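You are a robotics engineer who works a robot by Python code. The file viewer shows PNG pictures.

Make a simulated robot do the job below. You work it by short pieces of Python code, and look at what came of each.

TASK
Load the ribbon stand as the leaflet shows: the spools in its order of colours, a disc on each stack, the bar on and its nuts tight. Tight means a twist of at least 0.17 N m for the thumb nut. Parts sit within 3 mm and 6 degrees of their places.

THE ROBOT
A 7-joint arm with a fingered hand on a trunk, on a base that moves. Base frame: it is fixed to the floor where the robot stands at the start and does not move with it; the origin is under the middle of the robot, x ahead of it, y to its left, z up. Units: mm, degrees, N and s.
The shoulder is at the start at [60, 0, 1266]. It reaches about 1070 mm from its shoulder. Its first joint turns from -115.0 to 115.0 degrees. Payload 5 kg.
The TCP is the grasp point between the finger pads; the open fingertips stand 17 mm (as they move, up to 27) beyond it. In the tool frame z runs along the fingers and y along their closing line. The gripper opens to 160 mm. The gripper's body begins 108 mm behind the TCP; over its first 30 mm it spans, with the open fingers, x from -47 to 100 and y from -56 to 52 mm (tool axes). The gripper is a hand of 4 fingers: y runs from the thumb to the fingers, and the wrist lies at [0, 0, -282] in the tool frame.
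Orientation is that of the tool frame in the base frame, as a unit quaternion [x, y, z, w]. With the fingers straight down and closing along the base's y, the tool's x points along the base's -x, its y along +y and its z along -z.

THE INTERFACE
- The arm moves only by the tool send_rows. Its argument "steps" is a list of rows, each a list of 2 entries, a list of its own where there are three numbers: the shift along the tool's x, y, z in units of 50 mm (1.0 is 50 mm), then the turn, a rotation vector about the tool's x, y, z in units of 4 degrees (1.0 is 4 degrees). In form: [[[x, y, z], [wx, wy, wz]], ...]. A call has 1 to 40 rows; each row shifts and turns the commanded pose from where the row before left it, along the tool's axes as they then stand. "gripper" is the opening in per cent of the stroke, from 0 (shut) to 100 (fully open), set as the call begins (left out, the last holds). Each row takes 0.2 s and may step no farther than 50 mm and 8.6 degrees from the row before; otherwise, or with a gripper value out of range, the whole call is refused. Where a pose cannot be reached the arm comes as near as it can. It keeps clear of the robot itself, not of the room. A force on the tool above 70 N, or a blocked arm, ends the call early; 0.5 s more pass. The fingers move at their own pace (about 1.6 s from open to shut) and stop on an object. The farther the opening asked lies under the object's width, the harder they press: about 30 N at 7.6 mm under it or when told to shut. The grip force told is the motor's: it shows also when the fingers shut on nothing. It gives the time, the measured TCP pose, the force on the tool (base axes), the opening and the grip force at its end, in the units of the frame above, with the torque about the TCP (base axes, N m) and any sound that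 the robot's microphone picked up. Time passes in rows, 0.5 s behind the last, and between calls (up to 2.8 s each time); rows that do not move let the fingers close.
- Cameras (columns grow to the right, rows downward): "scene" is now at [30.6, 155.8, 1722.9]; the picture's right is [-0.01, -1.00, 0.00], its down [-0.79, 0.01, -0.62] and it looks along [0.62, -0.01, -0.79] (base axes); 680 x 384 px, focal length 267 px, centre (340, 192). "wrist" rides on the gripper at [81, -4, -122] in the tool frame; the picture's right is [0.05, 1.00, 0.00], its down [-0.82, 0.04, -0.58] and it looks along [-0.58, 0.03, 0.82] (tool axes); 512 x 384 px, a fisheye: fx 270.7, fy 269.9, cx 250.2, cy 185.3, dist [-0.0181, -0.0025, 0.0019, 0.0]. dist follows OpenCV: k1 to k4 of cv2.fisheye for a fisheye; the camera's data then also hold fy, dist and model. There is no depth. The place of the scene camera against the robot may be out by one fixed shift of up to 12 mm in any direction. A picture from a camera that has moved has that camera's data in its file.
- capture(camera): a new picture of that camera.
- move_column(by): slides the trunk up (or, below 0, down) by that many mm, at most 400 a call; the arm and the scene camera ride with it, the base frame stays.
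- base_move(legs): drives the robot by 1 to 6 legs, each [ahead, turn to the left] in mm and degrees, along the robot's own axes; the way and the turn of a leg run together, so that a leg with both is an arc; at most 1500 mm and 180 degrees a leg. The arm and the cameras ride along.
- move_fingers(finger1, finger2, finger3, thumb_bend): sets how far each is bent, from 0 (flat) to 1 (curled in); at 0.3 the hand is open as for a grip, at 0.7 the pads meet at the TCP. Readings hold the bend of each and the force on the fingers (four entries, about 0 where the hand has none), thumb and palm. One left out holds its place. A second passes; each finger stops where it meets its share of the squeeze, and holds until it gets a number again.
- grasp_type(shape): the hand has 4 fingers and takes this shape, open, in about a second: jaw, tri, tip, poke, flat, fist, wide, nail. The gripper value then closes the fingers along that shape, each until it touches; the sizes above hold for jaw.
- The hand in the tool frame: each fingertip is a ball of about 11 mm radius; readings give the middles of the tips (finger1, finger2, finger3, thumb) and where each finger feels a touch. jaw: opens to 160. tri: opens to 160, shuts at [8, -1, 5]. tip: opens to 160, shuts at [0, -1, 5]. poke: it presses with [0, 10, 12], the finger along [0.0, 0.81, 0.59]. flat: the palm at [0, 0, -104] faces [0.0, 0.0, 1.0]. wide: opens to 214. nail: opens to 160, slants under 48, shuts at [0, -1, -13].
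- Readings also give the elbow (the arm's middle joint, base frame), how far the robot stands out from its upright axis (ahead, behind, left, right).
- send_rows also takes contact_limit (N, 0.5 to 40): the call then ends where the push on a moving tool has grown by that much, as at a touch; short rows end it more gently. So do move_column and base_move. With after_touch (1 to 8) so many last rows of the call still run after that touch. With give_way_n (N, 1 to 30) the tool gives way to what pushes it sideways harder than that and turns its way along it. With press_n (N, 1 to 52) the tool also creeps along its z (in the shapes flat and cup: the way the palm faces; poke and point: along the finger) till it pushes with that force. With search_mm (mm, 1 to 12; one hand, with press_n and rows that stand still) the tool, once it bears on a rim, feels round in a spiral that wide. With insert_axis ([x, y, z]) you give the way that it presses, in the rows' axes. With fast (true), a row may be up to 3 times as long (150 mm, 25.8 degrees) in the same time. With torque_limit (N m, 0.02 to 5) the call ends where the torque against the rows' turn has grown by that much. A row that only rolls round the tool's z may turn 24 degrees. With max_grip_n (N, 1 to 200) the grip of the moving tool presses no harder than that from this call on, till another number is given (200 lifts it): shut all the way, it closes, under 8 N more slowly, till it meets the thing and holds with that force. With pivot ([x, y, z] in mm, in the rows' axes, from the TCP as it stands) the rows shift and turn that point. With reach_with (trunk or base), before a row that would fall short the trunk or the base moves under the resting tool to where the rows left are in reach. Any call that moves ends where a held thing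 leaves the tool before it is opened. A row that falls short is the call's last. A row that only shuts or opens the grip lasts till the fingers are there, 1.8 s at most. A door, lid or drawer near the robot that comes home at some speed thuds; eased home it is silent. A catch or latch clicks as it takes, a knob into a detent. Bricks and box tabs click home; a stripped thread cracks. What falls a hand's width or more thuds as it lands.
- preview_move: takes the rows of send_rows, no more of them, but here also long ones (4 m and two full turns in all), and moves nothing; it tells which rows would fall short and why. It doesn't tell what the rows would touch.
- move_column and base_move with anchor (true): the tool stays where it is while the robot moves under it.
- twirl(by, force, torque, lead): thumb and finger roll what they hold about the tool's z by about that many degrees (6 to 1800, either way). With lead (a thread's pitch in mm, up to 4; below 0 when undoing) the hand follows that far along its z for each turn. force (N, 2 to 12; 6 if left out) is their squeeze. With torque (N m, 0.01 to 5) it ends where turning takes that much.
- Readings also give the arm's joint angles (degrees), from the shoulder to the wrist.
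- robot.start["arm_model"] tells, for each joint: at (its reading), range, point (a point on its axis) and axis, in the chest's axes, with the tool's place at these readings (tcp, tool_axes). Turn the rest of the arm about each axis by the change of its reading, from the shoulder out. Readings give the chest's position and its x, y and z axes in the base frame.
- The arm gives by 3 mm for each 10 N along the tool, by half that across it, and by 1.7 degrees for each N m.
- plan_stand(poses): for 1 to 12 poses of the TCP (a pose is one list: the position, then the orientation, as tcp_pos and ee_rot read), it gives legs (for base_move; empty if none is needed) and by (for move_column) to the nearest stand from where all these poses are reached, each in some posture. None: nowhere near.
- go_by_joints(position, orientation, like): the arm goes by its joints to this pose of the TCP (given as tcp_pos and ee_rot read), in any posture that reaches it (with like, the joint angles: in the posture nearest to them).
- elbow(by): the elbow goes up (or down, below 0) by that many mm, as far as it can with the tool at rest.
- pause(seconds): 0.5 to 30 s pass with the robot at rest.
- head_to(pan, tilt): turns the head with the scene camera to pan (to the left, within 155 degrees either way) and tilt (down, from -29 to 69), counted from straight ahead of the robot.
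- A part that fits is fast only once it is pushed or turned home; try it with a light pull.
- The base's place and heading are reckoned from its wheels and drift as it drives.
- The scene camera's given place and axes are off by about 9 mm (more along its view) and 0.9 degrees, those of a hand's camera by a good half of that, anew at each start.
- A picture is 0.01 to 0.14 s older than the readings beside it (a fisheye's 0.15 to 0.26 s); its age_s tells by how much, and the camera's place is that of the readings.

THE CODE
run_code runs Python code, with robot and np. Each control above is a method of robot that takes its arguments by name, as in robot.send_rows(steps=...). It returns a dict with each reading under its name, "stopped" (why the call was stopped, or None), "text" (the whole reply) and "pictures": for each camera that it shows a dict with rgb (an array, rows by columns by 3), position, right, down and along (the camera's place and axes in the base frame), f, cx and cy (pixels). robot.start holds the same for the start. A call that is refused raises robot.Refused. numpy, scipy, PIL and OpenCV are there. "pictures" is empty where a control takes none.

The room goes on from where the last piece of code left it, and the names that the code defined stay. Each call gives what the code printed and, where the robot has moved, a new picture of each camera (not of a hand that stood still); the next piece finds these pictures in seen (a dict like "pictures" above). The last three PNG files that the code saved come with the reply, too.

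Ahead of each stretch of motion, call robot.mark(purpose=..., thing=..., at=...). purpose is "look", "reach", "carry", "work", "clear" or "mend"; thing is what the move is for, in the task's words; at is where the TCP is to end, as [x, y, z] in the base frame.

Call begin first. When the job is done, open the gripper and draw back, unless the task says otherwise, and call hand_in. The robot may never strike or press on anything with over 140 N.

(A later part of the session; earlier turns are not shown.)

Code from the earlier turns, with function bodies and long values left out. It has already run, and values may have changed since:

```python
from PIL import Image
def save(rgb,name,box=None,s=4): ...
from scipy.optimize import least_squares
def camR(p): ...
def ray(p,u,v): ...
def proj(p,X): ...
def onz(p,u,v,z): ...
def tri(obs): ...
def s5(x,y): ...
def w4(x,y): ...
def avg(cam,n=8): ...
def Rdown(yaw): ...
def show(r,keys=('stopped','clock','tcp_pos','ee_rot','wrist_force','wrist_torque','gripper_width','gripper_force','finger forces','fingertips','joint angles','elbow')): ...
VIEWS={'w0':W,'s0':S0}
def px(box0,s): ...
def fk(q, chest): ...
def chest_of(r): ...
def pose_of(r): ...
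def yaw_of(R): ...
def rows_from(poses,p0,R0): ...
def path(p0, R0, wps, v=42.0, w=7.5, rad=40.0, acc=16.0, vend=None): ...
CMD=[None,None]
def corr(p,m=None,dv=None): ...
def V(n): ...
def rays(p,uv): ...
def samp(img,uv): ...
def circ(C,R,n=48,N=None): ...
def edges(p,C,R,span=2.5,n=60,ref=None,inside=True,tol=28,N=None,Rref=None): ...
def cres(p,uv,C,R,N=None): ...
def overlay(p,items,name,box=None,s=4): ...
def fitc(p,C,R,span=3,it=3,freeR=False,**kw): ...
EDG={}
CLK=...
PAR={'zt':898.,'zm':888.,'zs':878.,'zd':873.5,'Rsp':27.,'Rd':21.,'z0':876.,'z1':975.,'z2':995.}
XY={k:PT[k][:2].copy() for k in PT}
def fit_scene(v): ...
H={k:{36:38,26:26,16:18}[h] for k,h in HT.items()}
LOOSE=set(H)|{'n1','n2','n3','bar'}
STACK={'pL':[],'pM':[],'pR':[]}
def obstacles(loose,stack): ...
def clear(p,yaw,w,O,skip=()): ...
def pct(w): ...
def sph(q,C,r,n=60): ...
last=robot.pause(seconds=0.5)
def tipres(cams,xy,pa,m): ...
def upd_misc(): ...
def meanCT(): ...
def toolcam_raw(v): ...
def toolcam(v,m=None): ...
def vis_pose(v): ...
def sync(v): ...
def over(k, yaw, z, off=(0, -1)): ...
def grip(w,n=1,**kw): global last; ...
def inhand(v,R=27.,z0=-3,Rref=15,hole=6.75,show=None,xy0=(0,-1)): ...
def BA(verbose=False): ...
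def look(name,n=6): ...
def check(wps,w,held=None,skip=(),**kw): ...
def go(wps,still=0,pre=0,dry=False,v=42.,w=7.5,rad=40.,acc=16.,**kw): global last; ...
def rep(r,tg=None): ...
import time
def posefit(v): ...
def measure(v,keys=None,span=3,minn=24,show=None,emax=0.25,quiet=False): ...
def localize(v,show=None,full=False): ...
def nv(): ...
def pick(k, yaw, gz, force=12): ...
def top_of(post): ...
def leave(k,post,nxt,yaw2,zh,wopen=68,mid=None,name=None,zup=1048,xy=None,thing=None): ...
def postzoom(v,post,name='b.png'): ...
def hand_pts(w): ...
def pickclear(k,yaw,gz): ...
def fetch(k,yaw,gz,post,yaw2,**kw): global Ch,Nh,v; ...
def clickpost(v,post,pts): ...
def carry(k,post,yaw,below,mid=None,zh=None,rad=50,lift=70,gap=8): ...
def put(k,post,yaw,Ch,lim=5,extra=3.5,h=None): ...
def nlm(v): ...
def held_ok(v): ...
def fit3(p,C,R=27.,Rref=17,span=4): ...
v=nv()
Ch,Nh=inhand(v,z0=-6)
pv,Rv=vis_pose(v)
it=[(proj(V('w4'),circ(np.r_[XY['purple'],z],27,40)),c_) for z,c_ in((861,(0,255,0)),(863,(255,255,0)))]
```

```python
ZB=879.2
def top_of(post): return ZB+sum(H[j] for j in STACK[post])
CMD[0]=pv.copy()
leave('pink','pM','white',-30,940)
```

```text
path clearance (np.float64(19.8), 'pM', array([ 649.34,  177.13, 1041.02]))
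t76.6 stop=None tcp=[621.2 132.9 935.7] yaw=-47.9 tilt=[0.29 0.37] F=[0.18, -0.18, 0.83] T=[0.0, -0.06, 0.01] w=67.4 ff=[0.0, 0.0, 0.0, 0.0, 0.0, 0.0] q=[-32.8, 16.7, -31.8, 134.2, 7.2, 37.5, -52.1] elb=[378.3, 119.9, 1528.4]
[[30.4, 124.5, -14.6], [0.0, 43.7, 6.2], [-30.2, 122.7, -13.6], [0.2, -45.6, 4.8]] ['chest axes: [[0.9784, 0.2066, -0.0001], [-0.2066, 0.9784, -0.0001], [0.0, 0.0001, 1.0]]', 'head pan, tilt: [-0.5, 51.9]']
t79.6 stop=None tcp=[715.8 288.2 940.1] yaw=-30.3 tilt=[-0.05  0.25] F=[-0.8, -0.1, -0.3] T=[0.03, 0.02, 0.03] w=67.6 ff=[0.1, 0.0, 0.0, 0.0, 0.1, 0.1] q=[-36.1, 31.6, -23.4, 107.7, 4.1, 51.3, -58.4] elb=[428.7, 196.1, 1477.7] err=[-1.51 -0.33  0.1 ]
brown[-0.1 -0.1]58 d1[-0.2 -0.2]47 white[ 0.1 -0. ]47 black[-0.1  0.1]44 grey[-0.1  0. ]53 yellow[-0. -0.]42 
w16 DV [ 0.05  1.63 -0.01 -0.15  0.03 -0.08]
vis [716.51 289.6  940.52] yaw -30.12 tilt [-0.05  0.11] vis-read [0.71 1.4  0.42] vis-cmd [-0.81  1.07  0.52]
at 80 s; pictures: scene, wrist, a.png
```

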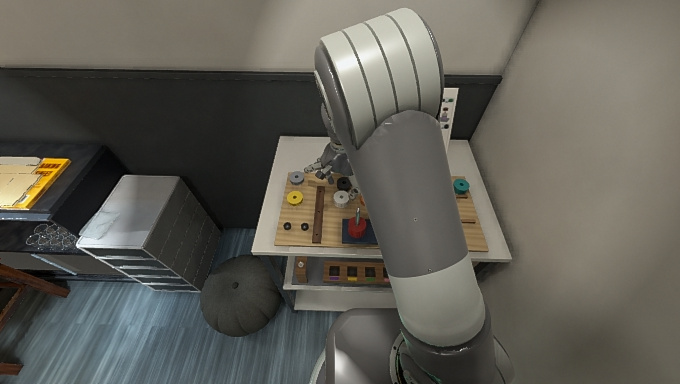

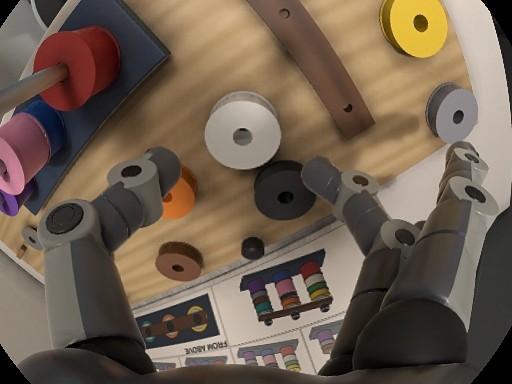

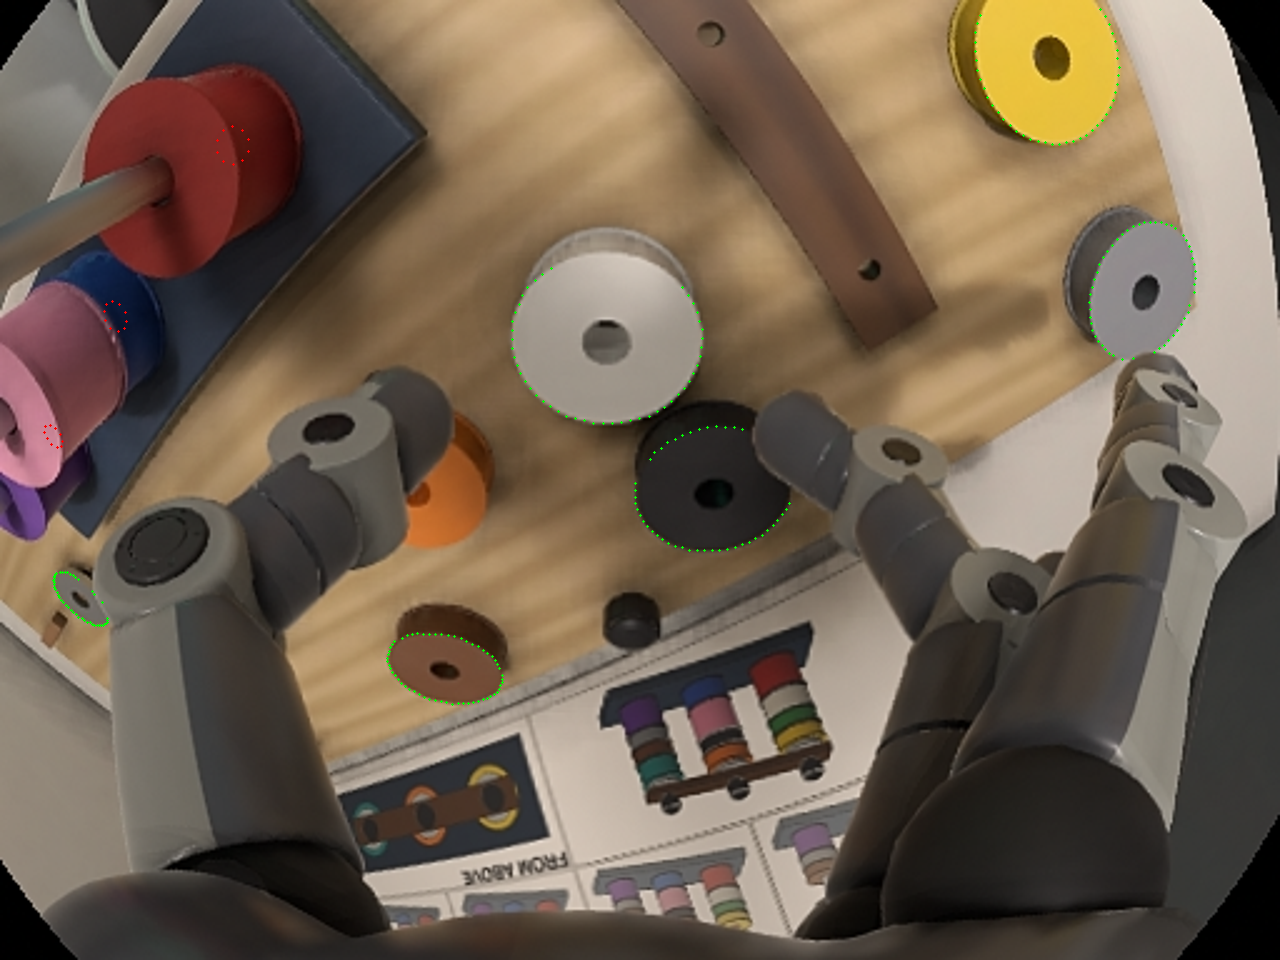

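```python
fetch('white',-30,888,'pL',-35)
def mosaic(items,name,half=14,s=12):
    ims=[]
    for vv,p_ in items:
        c=proj(V(vv),np.r_[XY[p_],PAR['z2']])[0]; box=(int(c[0])-half,int(c[1])-half,int(c[0])+half,int(c[1])+half)
        overlay(V(vv),[(proj(V(vv),circ(np.r_[XY[p_],PAR[z]],r_,24)),(255,0,0)) for z,r_ in(('z1',5),('z2',2.3))],'/tmp/t.png',box,s); ims.append(np.array(Image.open('/tmp/t.png'))); print(vv,p_,box,(c-box[:2]+.5)*s)
    while len(ims)%4: ims.append(ims[0]*0)
    Image.fromarray(np.vstack([np.hstack(ims[i:i+4]) for i in range(0,len(ims),4)])).save(name)
mosaic([('w11','pL'),('w14','pL'),('w15','pL'),('w5','pL'),('w11','pR'),('w15','pR'),('w15','pM'),('w8','pM')],'b.png')
```

```text
pick clearance [(np.float64(14.75474950309674), 'bar'), (np.float64(14.953803293738957), 'bar')]
t81.0 stop=None tcp=[717.  286.8 888.1] yaw=-30.3 tilt=[0.06 0.22] F=[0.9, -0.3, 0.4] T=[-0.02, 0.01, 0.02] w=67.6 ff=[0.0, 0.1, 0.0, 0.0, 0.1, 0.0] q=[-34.7, 37.2, -22.0, 108.1, 9.8, 44.8, -59.8] elb=[452.1, 217.6, 1454.8] err=[-0.31 -1.73  0.1 ]
t82.5 stop=None tcp=[716.8 286.8 888.1] yaw=-30.3 tilt=[0.06 0.22] F=[0.18, 0.11, 0.04] T=[-0.01, 0.0, 0.02] w=49.2 ff=[0.0, 10.6, 0.0, 0.0, 10.6, 0.0] q=[-34.7, 37.1, -22.0, 108.2, 9.8, 44.8, -59.8] elb=[452.1, 217.6, 1454.8]
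[[29.5, 114.8, -6.3], [-0.4, 34.3, 5.9], [-29.9, 113.9, -7.6], [0.5, -36.9, 3.8]] ['chest axes: [[0.9784, 0.2066, -0.0001], [-0.2066, 0.9784, -0.0001], [0.0, 0.0002, 1.0]]', 'head pan, tilt: [-0.5, 51.9]']
path clearance (np.float64(8.0), 'held-pL', array([ 607.78,  218.5 , 1038.87]))
t84.9 stop=None tcp=[ 609.1  217.1 1039.8] yaw=-34.8 tilt=[ 0.04 -0.25] F=[-0.9, -0.7, -0.6] T=[-0.03, 0.0, 0.01] w=49.2 ff=[0.1, 10.8, 0.0, 0.1, 10.7, 0.0] q=[-43.1, 5.4, -28.4, 126.3, -12.1, 57.3, -45.8] elb=[314.6, 79.2, 1549.4] err=[ 1.32 -1.4   0.93]
in hand [ 0.78 -1.1  -1.74] tilt [-0.23 -0.9 ] n 47 med 0.1 hole 6.86
green[0.1 0. ]56 brown[-0.1  0.1]56 teal[-0.2  0.1]57 black[-0.1 -0. ]34 grey[-0.   0.1]58 yellow[ 0.  -0.1]60 
w17 DV [-0.53  0.18  1.18 -0.01  0.05 -0.04]
vis [ 608.77  218.49 1040.83] yaw -34.77 tilt [-0.08 -0.18] vis-read [-0.33  1.39  1.03] vis-cmd [ 0.99 -0.01  1.96]
w11 pL (326, 33, 354, 61) [175.25 183.42]
w14 pL (312, 27, 340, 55) [178.67 183.32]
w15 pL (428, 75, 456, 103) [177.43 180.1 ]
w5 pL (227, 81, 255, 109) [185.65 177.68]
w11 pR (161, 236, 189, 264) [177.66 182.55]
w15 pR (142, 328, 170, 356) [181.29 176.85]
w15 pM (223, 268, 251, 296) [179.79 183.67]
w8 pM (311, -11, 339, 17) [182.05 178.01]
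at 85 s; pictures: scene, wrist, a.png, t.png, b.png
```

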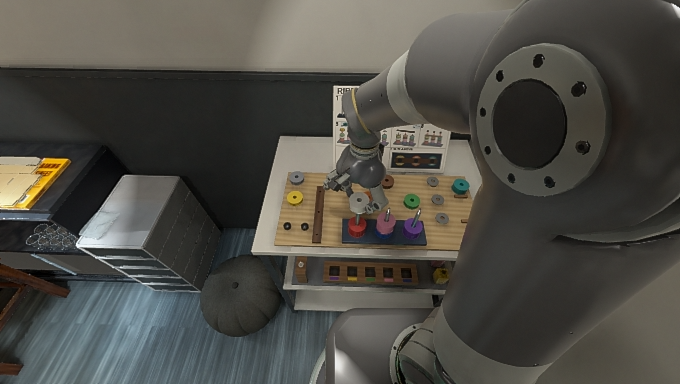

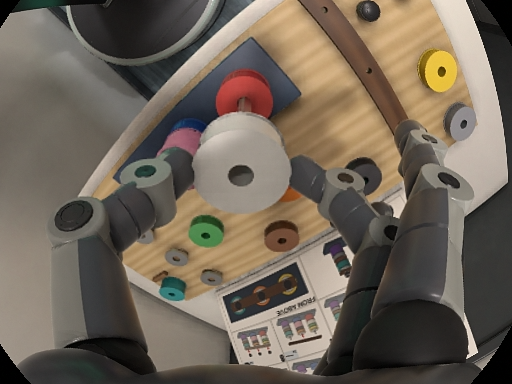

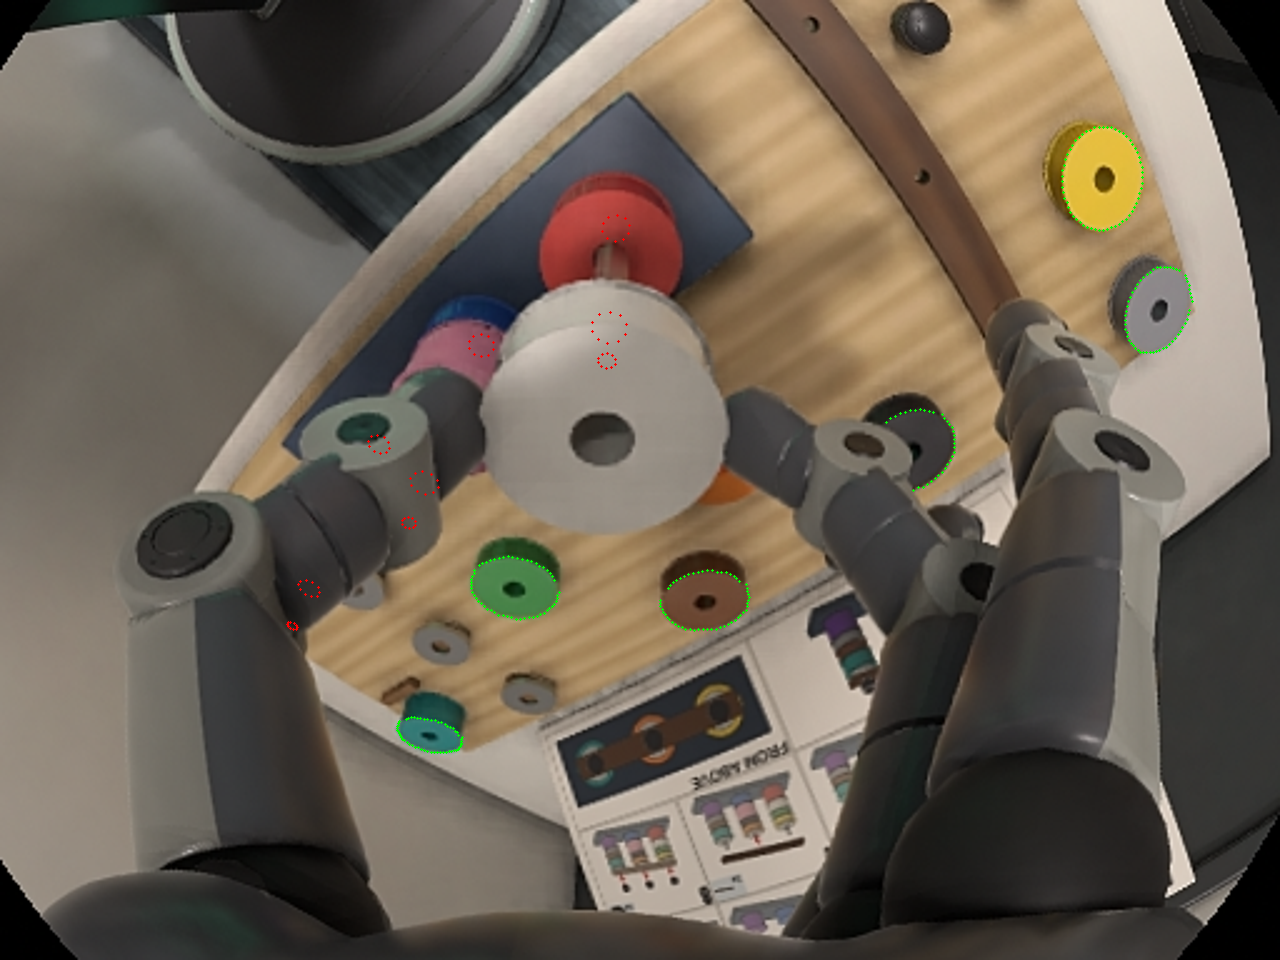

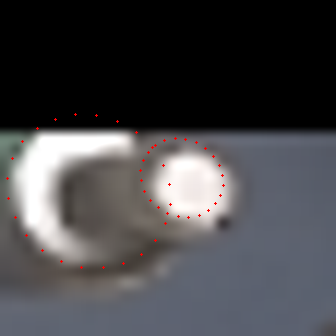

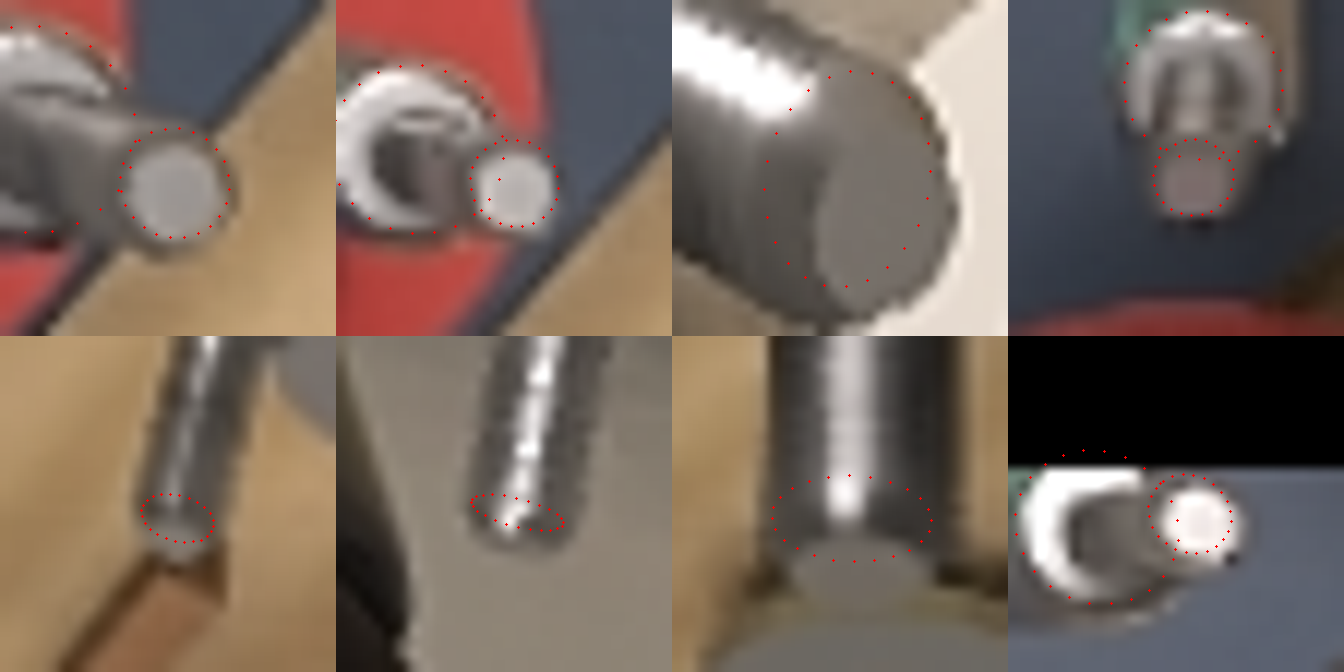

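```python
for vv,p_,b0,uv in [('w11','pL',(326,33),(174,190)),('w14','pL',(312,27),(181,191)),('w15','pL',(428,75),(201,222)),('w11','pR',(161,236),(176,202)),('w15','pR',(142,328),(181,204)),('w15','pM',(223,268),(190,236)),('w8','pM',(311,-11),(189,186))]:
    CLK[vv,p_,2]=px(b0,12)(*uv)
CT=meanCT(); print(CT[0])
t0=time.time(); BA(True); print(time.time()-t0)
print('ZM',PAR['zt']-38); 
Ch,Nh=inhand(v,z0=-1); sync(v)
```

```text
[  80.99   -5.05 -121.1 ]
rms 0.5621573041467035 mount [ 5.08  0.96 -0.61 -0.35  0.08 -0.26] sd [0.36 0.59 1.26 0.04 0.06 0.08]
{'zt': 901.02, 'zm': 889.05, 'zs': 880.84, 'zd': 876.01, 'Rsp': 26.98, 'Rd': 20.98, 'z0': 877.54, 'z1': 984.93, 'z2': 1006.77, 'rt': 11.02}
w3 [-0.16 -0.13 -0.44 -0.06  0.19  0.04]
w4 [ 0.06 -1.18 -0.37 -0.02  0.04  0.  ]
w5 [ 0.65 -1.5  -0.41  0.17  0.03  0.46]
w7 [-0.95  0.45  1.16 -0.    0.    0.07]
w8 [ 0.11  0.34  0.44  0.07 -0.22  0.05]
w9 [ 0.06 -0.76 -0.46 -0.02  0.06 -0.11]
{'black': (786.4, 291.4), 'blue': (663.8, -143.6), 'brown': (827.6, 143.6), 'd1': (708.9, -49.7), 'd2': (782.8, -36.9), 'd3': (862.6, -20.3), 'green': (757.5, 50.1), 'grey': (778.2, 466.4), 'orange': (737.8, 197.7), 'pL': (606.6, 217.1), 'pM': (621.2, 133.4), 'pR': (635.7, 49.7), 'pink': (776.8, -125.9), 'purple': (741.4, 118.4), 'red': (823.1, 68.3), 'teal': (854.9, -115.1), 'white': (716.2, 286.9), 'yellow': (688.7, 444.6)} sd pM [0.51 0.46]
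pitch 84.99217095595239 84.9084072019839 mid off [-0.07  0.03]
96.03612732887268
ZM 863.0154657649189
in hand [ 0.85 -0.78 -1.86] tilt [-0.26 -0.92] n 47 med 0.11 hole 6.86
vis [ 608.27  217.68 1040.09] yaw -34.82 tilt [-0.07 -0.21] vis-read [-0.83  0.58  0.29] vis-cmd [-0.5  -0.82 -0.74]
at 85 s; pictures: none, as the robot has not moved
```

```python
ZB=879.1; ZM=863.0; upd_misc()
if held_ok(v) and put('white','pL',-35,Ch):
    leave('white','pL','grey',-30,930)
```

```text
correction [-0.53 -0.41]
t89.9 stop=stopped in row 22: the force on the tool changed by as much  tcp=[608.7 218.1 941.4] yaw=-34.7 tilt=[0.25 0.4 ] F=[0.1, 0.9, 1.2] T=[0.02, 0.03, 0.0] w=49.5 ff=[0.0, 12.0, 0.0, 0.1, 12.1, 0.1] q=[-40.8, 17.5, -27.3, 131.1, 4.7, 39.2, -51.1] elb=[365.6, 141.8, 1527.5] err=[0.96 0.84 3.66]
seat expected 941.2 reached 941.7 stopped True
path clearance (np.float64(22.0), 'pMs', array([607.74, 217.26, 947.28]))
t91.4 stop=None tcp=[608.7 218.  941.5] yaw=-35.0 tilt=[0.25 0.4 ] F=[0.11, 0.11, 0.23] T=[0.0, 0.02, -0.01] w=67.7 ff=[0.1, 0.0, 0.0, 0.0, 0.0, 0.0] q=[-40.8, 17.5, -27.3, 131.1, 4.7, 39.2, -51.1] elb=[365.6, 141.8, 1527.5]
[[30.5, 120.7, -10.8], [-0.5, 44.8, 6.1], [-29.7, 123.6, -13.4], [0.2, -45.7, 3.7]] ['chest axes: [[0.9784, 0.2066, 0.0], [-0.2066, 0.9784, -0.0001], [0.0, 0.0001, 1.0]]', 'head pan, tilt: [-0.5, 51.9]']
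t94.8 stop=None tcp=[779.1 466.6 930.8] yaw=-30.4 tilt=[0.36 0.02] F=[-0.2, -0.2, 0.4] T=[0.02, 0.0, 0.0] w=67.7 ff=[0.1, 0.0, 0.0, 0.0, 0.0, 0.0] q=[-40.1, 51.3, -20.7, 72.8, -0.4, 69.1, -49.7] elb=[469.4, 281.3, 1382.0] err=[ 0.43 -0.69  0.8 ]
teal[-0.2  0.3]54 orange[ 0.2 -0.2]43 d2[-0.1 -0.3]27 grey[-0. -0.]59 yellow[0.  0.1]38 
w18 DV [-0.31 -0.19  0.78  0.03  0.04 -0.02]
vis [779.15 466.23 931.4 ] yaw -30.36 tilt [0.27 0.07] vis-read [ 0.05 -0.37  0.6 ] vis-cmd [ 0.47 -1.05  1.4 ]
at 95 s; pictures: scene, wrist, a.png
```

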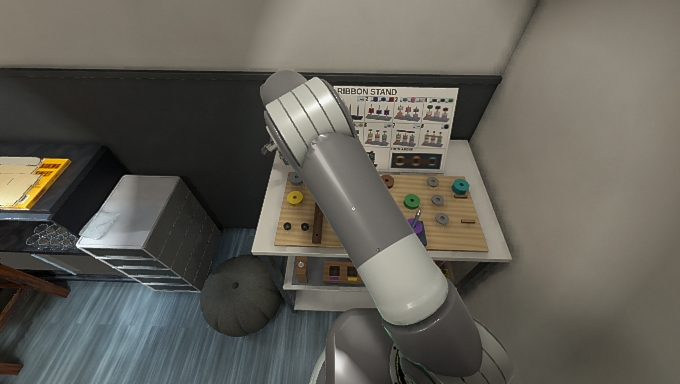

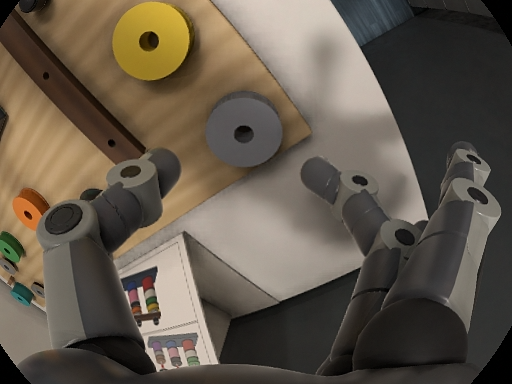

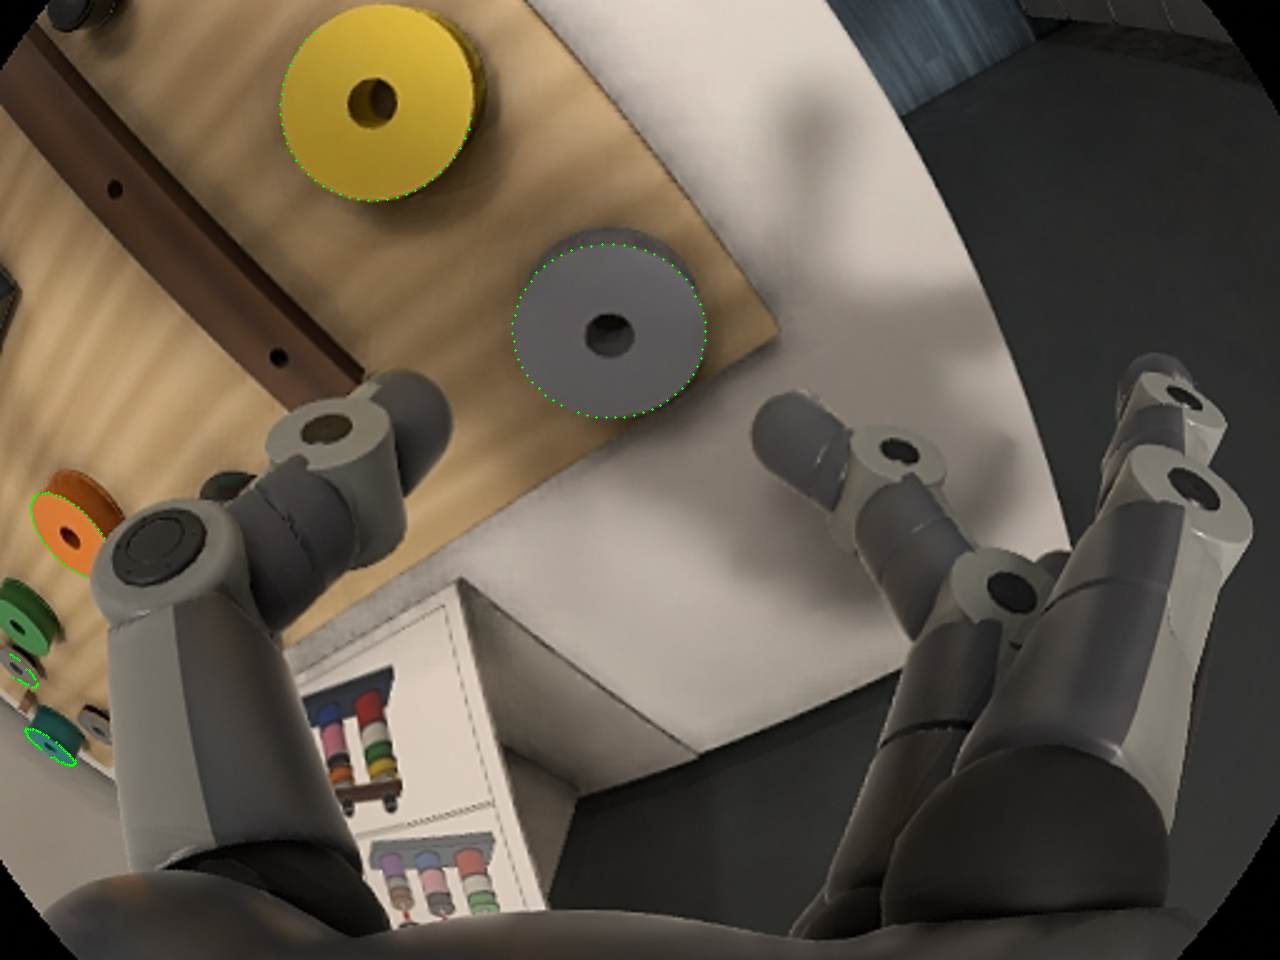

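```python
print(fetch('grey',-30,881.2,'pR',-48,lift=90))
```

```text
pick clearance [(np.float64(27.99378974731357), 'bar'), (np.float64(30.20346420991551), 'yellow')]
t96.1 stop=None tcp=[776.6 467.  879. ] yaw=-29.9 tilt=[ 0.33 -0.09] F=[0.8, 0.3, 0.3] T=[0.02, -0.03, -0.01] w=67.7 ff=[0.0, 0.1, 0.0, 0.0, 0.0, 0.0] q=[-39.4, 55.2, -19.1, 73.1, 1.8, 63.8, -48.6] elb=[481.5, 290.5, 1356.9] err=[-2.07 -0.29 -2.2 ]
t97.4 stop=None tcp=[776.4 467.1 879.2] yaw=-29.9 tilt=[0.36 0.02] F=[-0.1, 0.25, 0.18] T=[0.02, 0.05, -0.02] w=50.0 ff=[0.1, 6.1, 0.0, 0.0, 6.7, 0.0] q=[-39.4, 55.2, -19.1, 73.2, 1.8, 63.7, -48.6] elb=[480.4, 290.8, 1359.7]
[[30.1, 120.7, -12.2], [-0.2, 33.9, 6.3], [-30.4, 121.1, -12.8], [0.4, -37.7, 3.8]] ['chest axes: [[0.9784, 0.2066, -0.0001], [-0.2066, 0.9784, -0.0002], [0.0, 0.0002, 1.0]]', 'head pan, tilt: [-0.5, 51.9]']
path clearance (np.float64(8.0), 'held-pR', array([ 636.4 ,   49.96, 1032.97]))
t101.5 stop=None tcp=[ 637.2   50.3 1031. ] yaw=-47.8 tilt=[0.15 0.06] F=[-0.1, -0.2, -0.4] T=[0.01, 0.04, 0.03] w=49.7 ff=[0.0, 10.7, 0.0, 0.0, 10.7, 0.0] q=[-28.7, 4.2, -39.3, 129.8, -10.7, 54.6, -57.8] elb=[322.0, 53.2, 1552.4] err=[ 0.8   0.34 -1.97]
in hand [-1.81 -1.37 -0.82] tilt [ 0.24 -0.63] n 35 med 0.17 hole 6.92
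d3[-0.3 -0.1]52 teal[-0.   0.1]58 orange[-0.  0.]60 d2[0.1 0.1]43 black[-0.  0.]59 
w19 DV [-0.9  -0.6   0.57 -0.03 -0.01 -0.03]
vis [ 636.7    50.21 1031.8 ] yaw -47.87 tilt [0.24 0.07] vis-read [-0.5  -0.09  0.8 ] vis-cmd [ 0.3   0.24 -1.17]
True
at 102 s; pictures: scene, wrist, a.png, b.png
```

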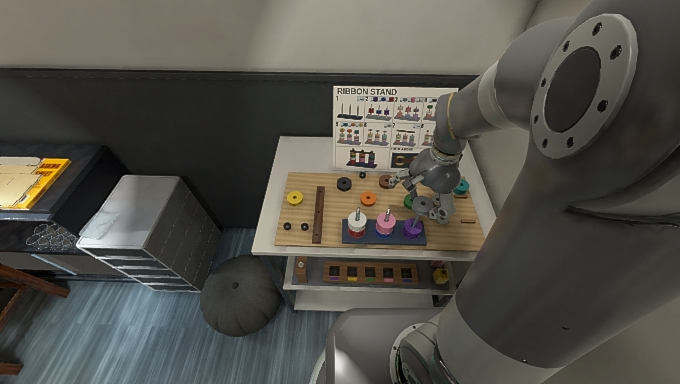

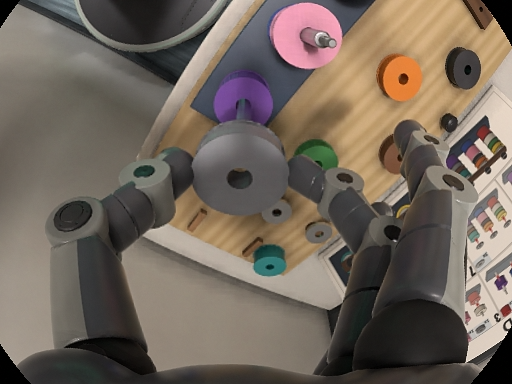

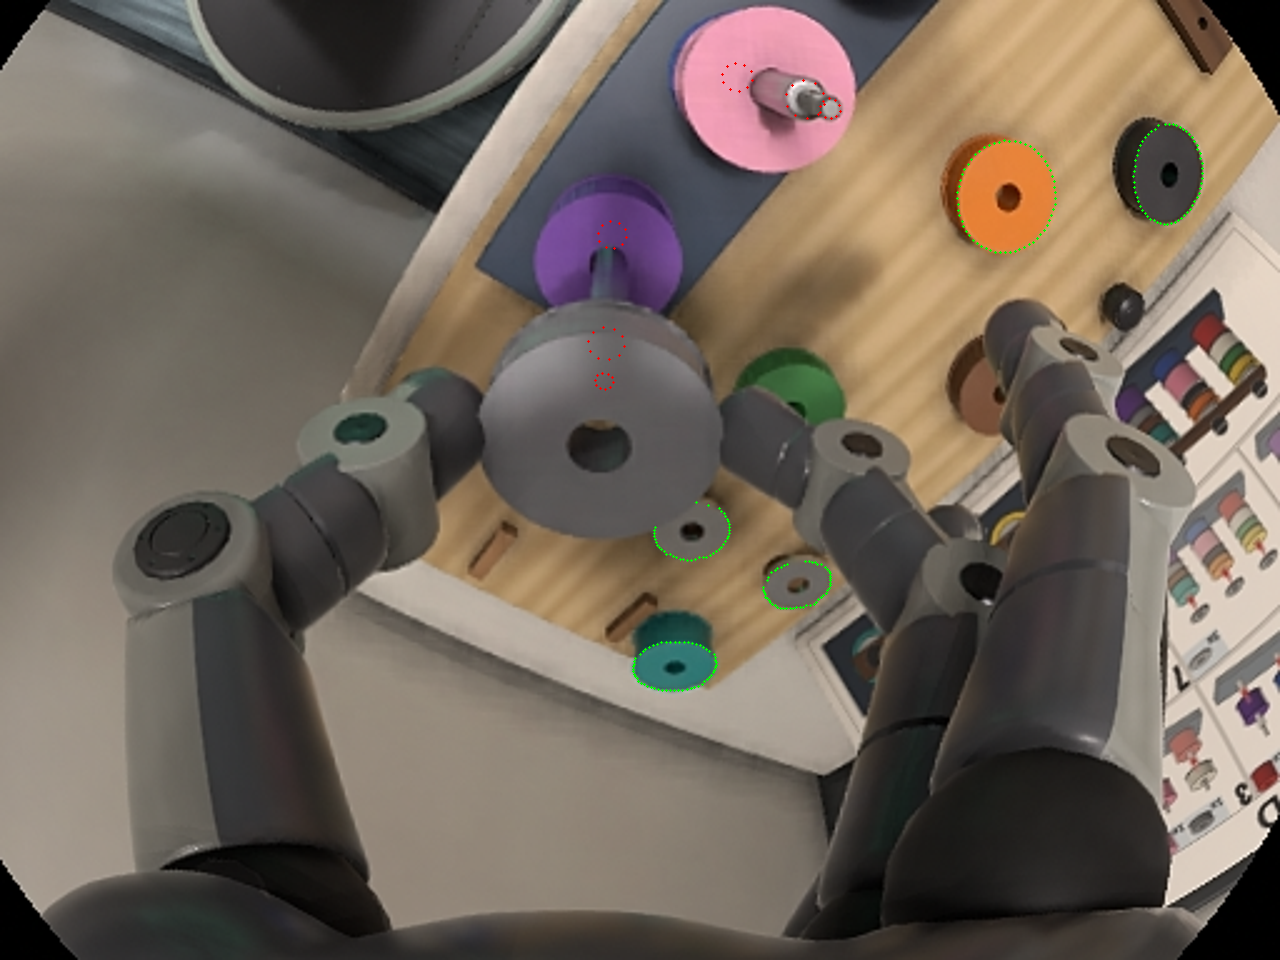

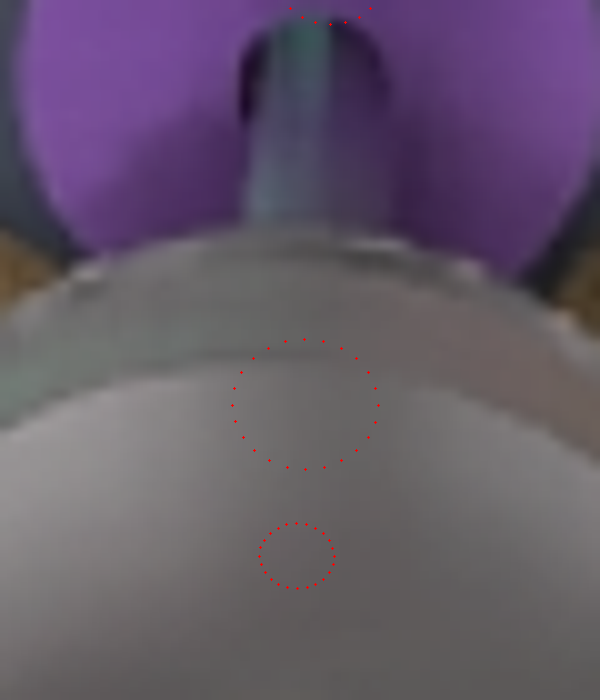

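```python
ok=held_ok(v) and put('grey','pR',-48,Ch); print(ok)
ys=np.arange(50,-130,-10); print(' '*9+''.join(f'{y:5d}' for y in ys))
def table(k,loose,st,gz):
    O=obstacles(loose,st); print(f'{k:8s} ',''.join(f'{min(clear(over(k,y,gz),y,w,O,(k,))[0] for w in(68,50)):5.0f}' for y in ys))
st={k:list(x) for k,x in STACK.items()}; st['pR'].append('grey')
for k in('green','black','brown'): table(k,LOOSE,st,881)
print('without brown'); table('green',LOOSE-{'brown'},st,881); table('black',LOOSE-{'brown'},st,881)
print('without green'); table('brown',LOOSE-{'green'},st,881)
for k in('orange','yellow','teal'): table(k,LOOSE-{'green','brown','black'},st,888 if k=='teal' else 881)
```

```text
correction [-1.21  1.77]
t106.5 stop=stopped in row 22: the force on the tool changed by as much  tcp=[634.4  51.  934. ] yaw=-47.9 tilt=[0.2  0.16] F=[-0.6, 0.7, 2.2] T=[0.0, -0.03, 0.0] w=50.1 ff=[0.0, 12.2, 0.1, 0.1, 11.6, 0.0] q=[-23.6, 18.1, -35.7, 134.2, 10.4, 37.6, -67.6] elb=[396.6, 102.3, 1527.5] err=[-1.09 -0.98  3.22]
seat expected 934.3 reached 934.8 stopped True
True
            50   40   30   20   10    0  -10  -20  -30  -40  -50  -60  -70  -80  -90 -100 -110 -120
green        -3   -3   -0   -3    3   -0   -7   -7   -7   -7   -7   -7   -0    8    5   -2   -2   -1
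black         1    1    1    4    9   13   18   14   13  -18  -33  -37  -38  -35  -38  -38  -34  -27
brown        -7   -7   -7    3    2    0   -2  -17  -30  -41  -48  -52  -52  -50  -52  -52  -48  -41
without brown
green        -3   -3   -0   -3    3   -0   -3    6   12   24   28   24   15    8    5   -2   -2   -1
black         1    1    1    4    9   13   18   14   13  -18  -33  -37  -38  -35  -38  -38  -34  -27
without green
brown        -7   -7   -7    3    2    0   -2  -17  -30  -41  -48  -52  -52  -50  -52  -52  -48  -41
orange       -1   17   21   19   20   20   21   25   19   11   -5   -7    6   -5   -7    6   19   26
yellow       23   18   15   13   13   13   15   19   23   29   36   39   34   31   31   24    9    1
teal          5    6    5    5    5    7    6    0  -13  -23  -30  -16  -25  -32   24   42   35   30
at 107 s; pictures: scene, wrist
```

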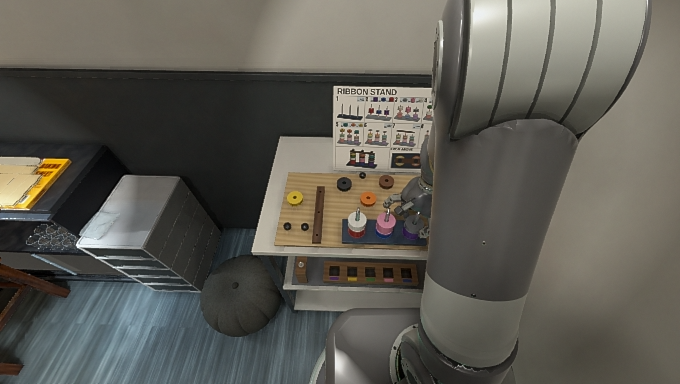

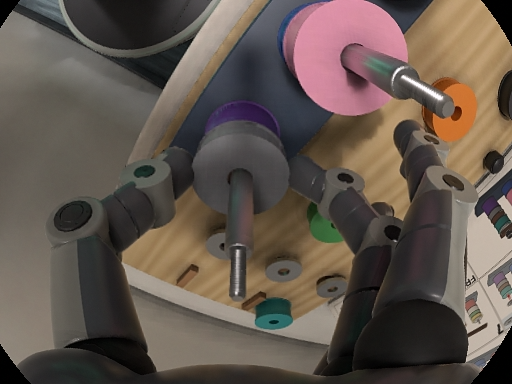

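```python
table('brown',LOOSE-{'black'},st,881)
leave('grey','pR','black',-15,930)
```

```text
brown        -7   -7   -7    9    6    8   -2  -17  -30  -41  -48  -52  -52  -50  -52  -52  -48  -41
path clearance (np.float64(22.4), 'pR', array([ 662.29,   94.61, 1044.13]))
t108.0 stop=None tcp=[634.4  50.9 933.8] yaw=-47.9 tilt=[0.2  0.16] F=[0.02, -0.12, 0.89] T=[0.02, -0.01, -0.01] w=67.2 ff=[0.0, 0.0, 0.1, 0.0, 0.1, 0.0] q=[-23.6, 18.2, -35.7, 134.1, 10.4, 37.6, -67.6] elb=[396.6, 102.3, 1527.5]
[[29.7, 121.1, -11.0], [-0.2, 43.8, 6.3], [-30.4, 121.8, -11.5], [-0.1, -46.9, 4.0]] ['chest axes: [[0.9784, 0.2066, -0.0001], [-0.2066, 0.9784, -0.0001], [0.0, 0.0001, 1.0]]', 'head pan, tilt: [-0.5, 51.9]']
t111.2 stop=None tcp=[786.  292.9 926.9] yaw=-15.2 tilt=[-0.13 -0.1 ] F=[0.2, 0.3, 0.5] T=[0.02, -0.01, -0.01] w=67.3 ff=[0.0, 0.1, 0.0, 0.1, 0.1, 0.1] q=[-30.7, 40.5, -22.5, 94.7, 4.1, 57.0, -78.0] elb=[472.0, 216.0, 1439.6] err=[-0.63  0.56 -3.1 ]
green[-0. -0.]41 orange[-0.   0.1]50 black[-0. -0.]57 
w20 DV [-1.09  0.04  2.6   0.01  0.1   0.07]
vis [784.44 292.33 928.42] yaw -15.15 tilt [-0.36 -0.11] vis-read [-1.56 -0.57  1.52] vis-cmd [-2.18 -0.02 -1.58]
at 111 s; pictures: scene, wrist, a.png
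```

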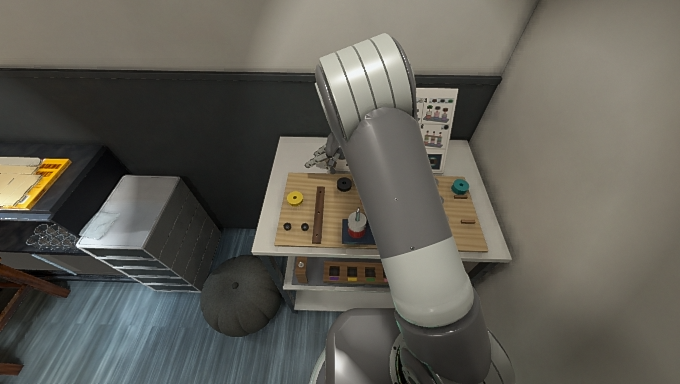

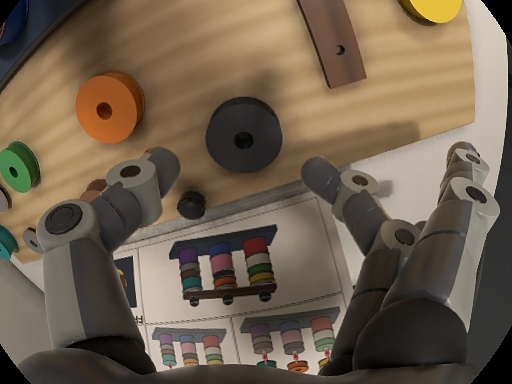

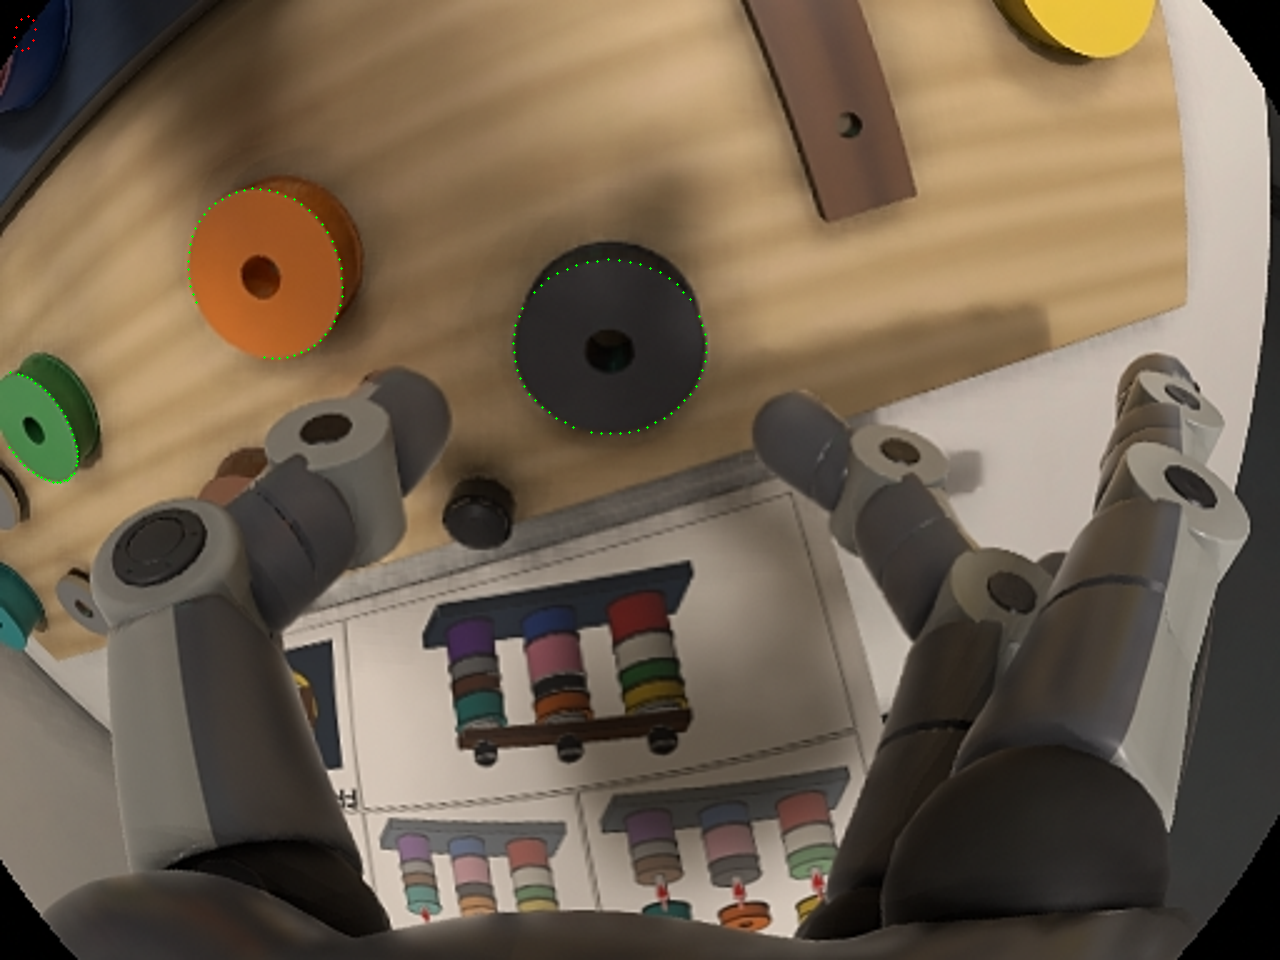

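```python
if fetch('black',-15,881.5,'pM',-45,lift=90) and held_ok(v):
    save(np.array(Image.open('a.png')),'c.png',None,1)
    if put('black','pM',-45,Ch): leave('black','pM','brown',10,930)
```

```text
pick clearance [(np.float64(15.60771441631993), 'orange'), (np.float64(22.319862813797165), 'orange')]
t112.5 stop=None tcp=[787.4 292.1 881.8] yaw=-15.2 tilt=[-0.11  0.02] F=[0.3, -0.3, -0.3] T=[0.02, -0.02, 0.02] w=67.3 ff=[0.0, 0.0, 0.0, 0.0, 0.0, 0.1] q=[-29.2, 44.8, -20.5, 94.6, 7.0, 51.8, -77.2] elb=[495.5, 221.2, 1419.6] err=[ 0.77 -0.24  0.3 ]
t114.2 stop=None tcp=[787.6 292.2 881.8] yaw=-15.2 tilt=[-0.11  0.02] F=[-0.1, 0.26, 0.05] T=[0.04, 0.02, 0.0] w=49.4 ff=[0.1, 11.2, 0.1, 0.0, 11.2, 0.1] q=[-29.2, 44.8, -20.5, 94.6, 7.0, 51.8, -77.3] elb=[495.5, 221.2, 1419.6]
[[30.1, 110.7, -3.9], [-0.3, 34.0, 6.2], [-30.0, 110.3, -4.0], [-0.1, -36.8, 4.0]] ['chest axes: [[0.9784, 0.2066, -0.0001], [-0.2066, 0.9784, -0.0001], [0.0001, 0.0002, 1.0]]', 'head pan, tilt: [-0.5, 51.9]']
path clearance (np.float64(8.0), 'held-pM', array([ 621.92,  133.67, 1033.27]))
t117.2 stop=None tcp=[ 622.   131.8 1033.5] yaw=-44.9 tilt=[0.15 0.06] F=[0.2, 0.9, 0.2] T=[0.02, 0.02, -0.02] w=49.4 ff=[0.0, 11.1, 0.1, 0.0, 11.1, 0.1] q=[-38.6, 3.6, -36.3, 129.9, -11.4, 54.8, -47.5] elb=[311.6, 62.7, 1552.8] err=[ 0.08 -1.87  0.23]
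in hand [-0.14 -1.46 -0.1 ] tilt [-0.03 -0.09] n 44 med 0.13 hole 6.9
green[-0.5  0.3]33 d1[-0. -0.]45 teal[-0. -0.]57 orange[ 0. -0.]50 d2[-0.   0.1]56 
w21 DV [-0.04 -0.11  1.41  0.04 -0.1   0.03]
vis [ 623.08  132.45 1035.  ] yaw -44.94 tilt [0.32 0.21] vis-read [1.08 0.65 1.5 ] vis-cmd [ 1.16 -1.22  1.73]
correction [-0.93  2.07]
t121.2 stop=stopped in row 17: the force on the tool changed by as much  tcp=[621.7 137.  960.3] yaw=-44.9 tilt=[-0.11  0.04] F=[-0.5, 0.4, 2.0] T=[0.02, 0.01, -0.01] w=49.4 ff=[0.0, 12.0, 0.1, 0.1, 12.1, 0.0] q=[-36.8, 14.1, -35.6, 133.0, 3.1, 42.3, -53.5] elb=[359.3, 113.4, 1536.8] err=[-0.44  2.49  2.8 ]
seat expected 961.0 reached 961.8 stopped True
path clearance (np.float64(28.5), 'pM', array([622.14, 134.51, 967.38]))
t122.7 stop=None tcp=[621.7 137.1 959.9] yaw=-44.9 tilt=[-0.11  0.04] F=[-0.07, -0.11, 0.71] T=[0.02, -0.01, 0.0] w=67.4 ff=[0.1, 0.1, 0.0, 0.0, 0.0, 0.0] q=[-36.8, 14.1, -35.6, 133.1, 3.2, 42.3, -53.6] elb=[359.0, 114.2, 1536.4]
[[29.4, 120.7, -10.9], [-0.4, 42.9, 6.1], [-30.4, 124.8, -15.0], [-0.1, -45.8, 3.7]] ['chest axes: [[0.9784, 0.2066, -0.0001], [-0.2066, 0.9784, -0.0001], [0.0, 0.0001, 1.0]]', 'head pan, tilt: [-0.5, 51.9]']
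t126.1 stop=None tcp=[826.7 144.8 928.5] yaw=9.9 tilt=[-0.11 -0.01] F=[-0.9, 0.2, -0.5] T=[-0.01, 0.02, -0.03] w=67.4 ff=[0.0, 0.1, 0.1, 0.0, 0.0, 0.0] q=[-16.0, 39.6, -22.7, 96.2, 4.4, 56.4, -118.1] elb=[510.4, 151.0, 1445.4] err=[-0.69  0.18 -1.5 ]
green[-0.1  0. ]39 d3[ 0. -0.]56 brown[-0.  0.]36 orange[-0. -0.]49 d2[-0.   0.1]59 
w22 DV [ 0.35  0.3  -0.54  0.02  0.17 -0.12]
vis [827.06 145.79 927.71] yaw 9.92 tilt [-0.25  0.06] vis-read [ 0.36  0.99 -0.79] vis-cmd [-0.33  1.16 -2.29]
at 126 s; pictures: scene, wrist, b.png, c.png, a.png
```

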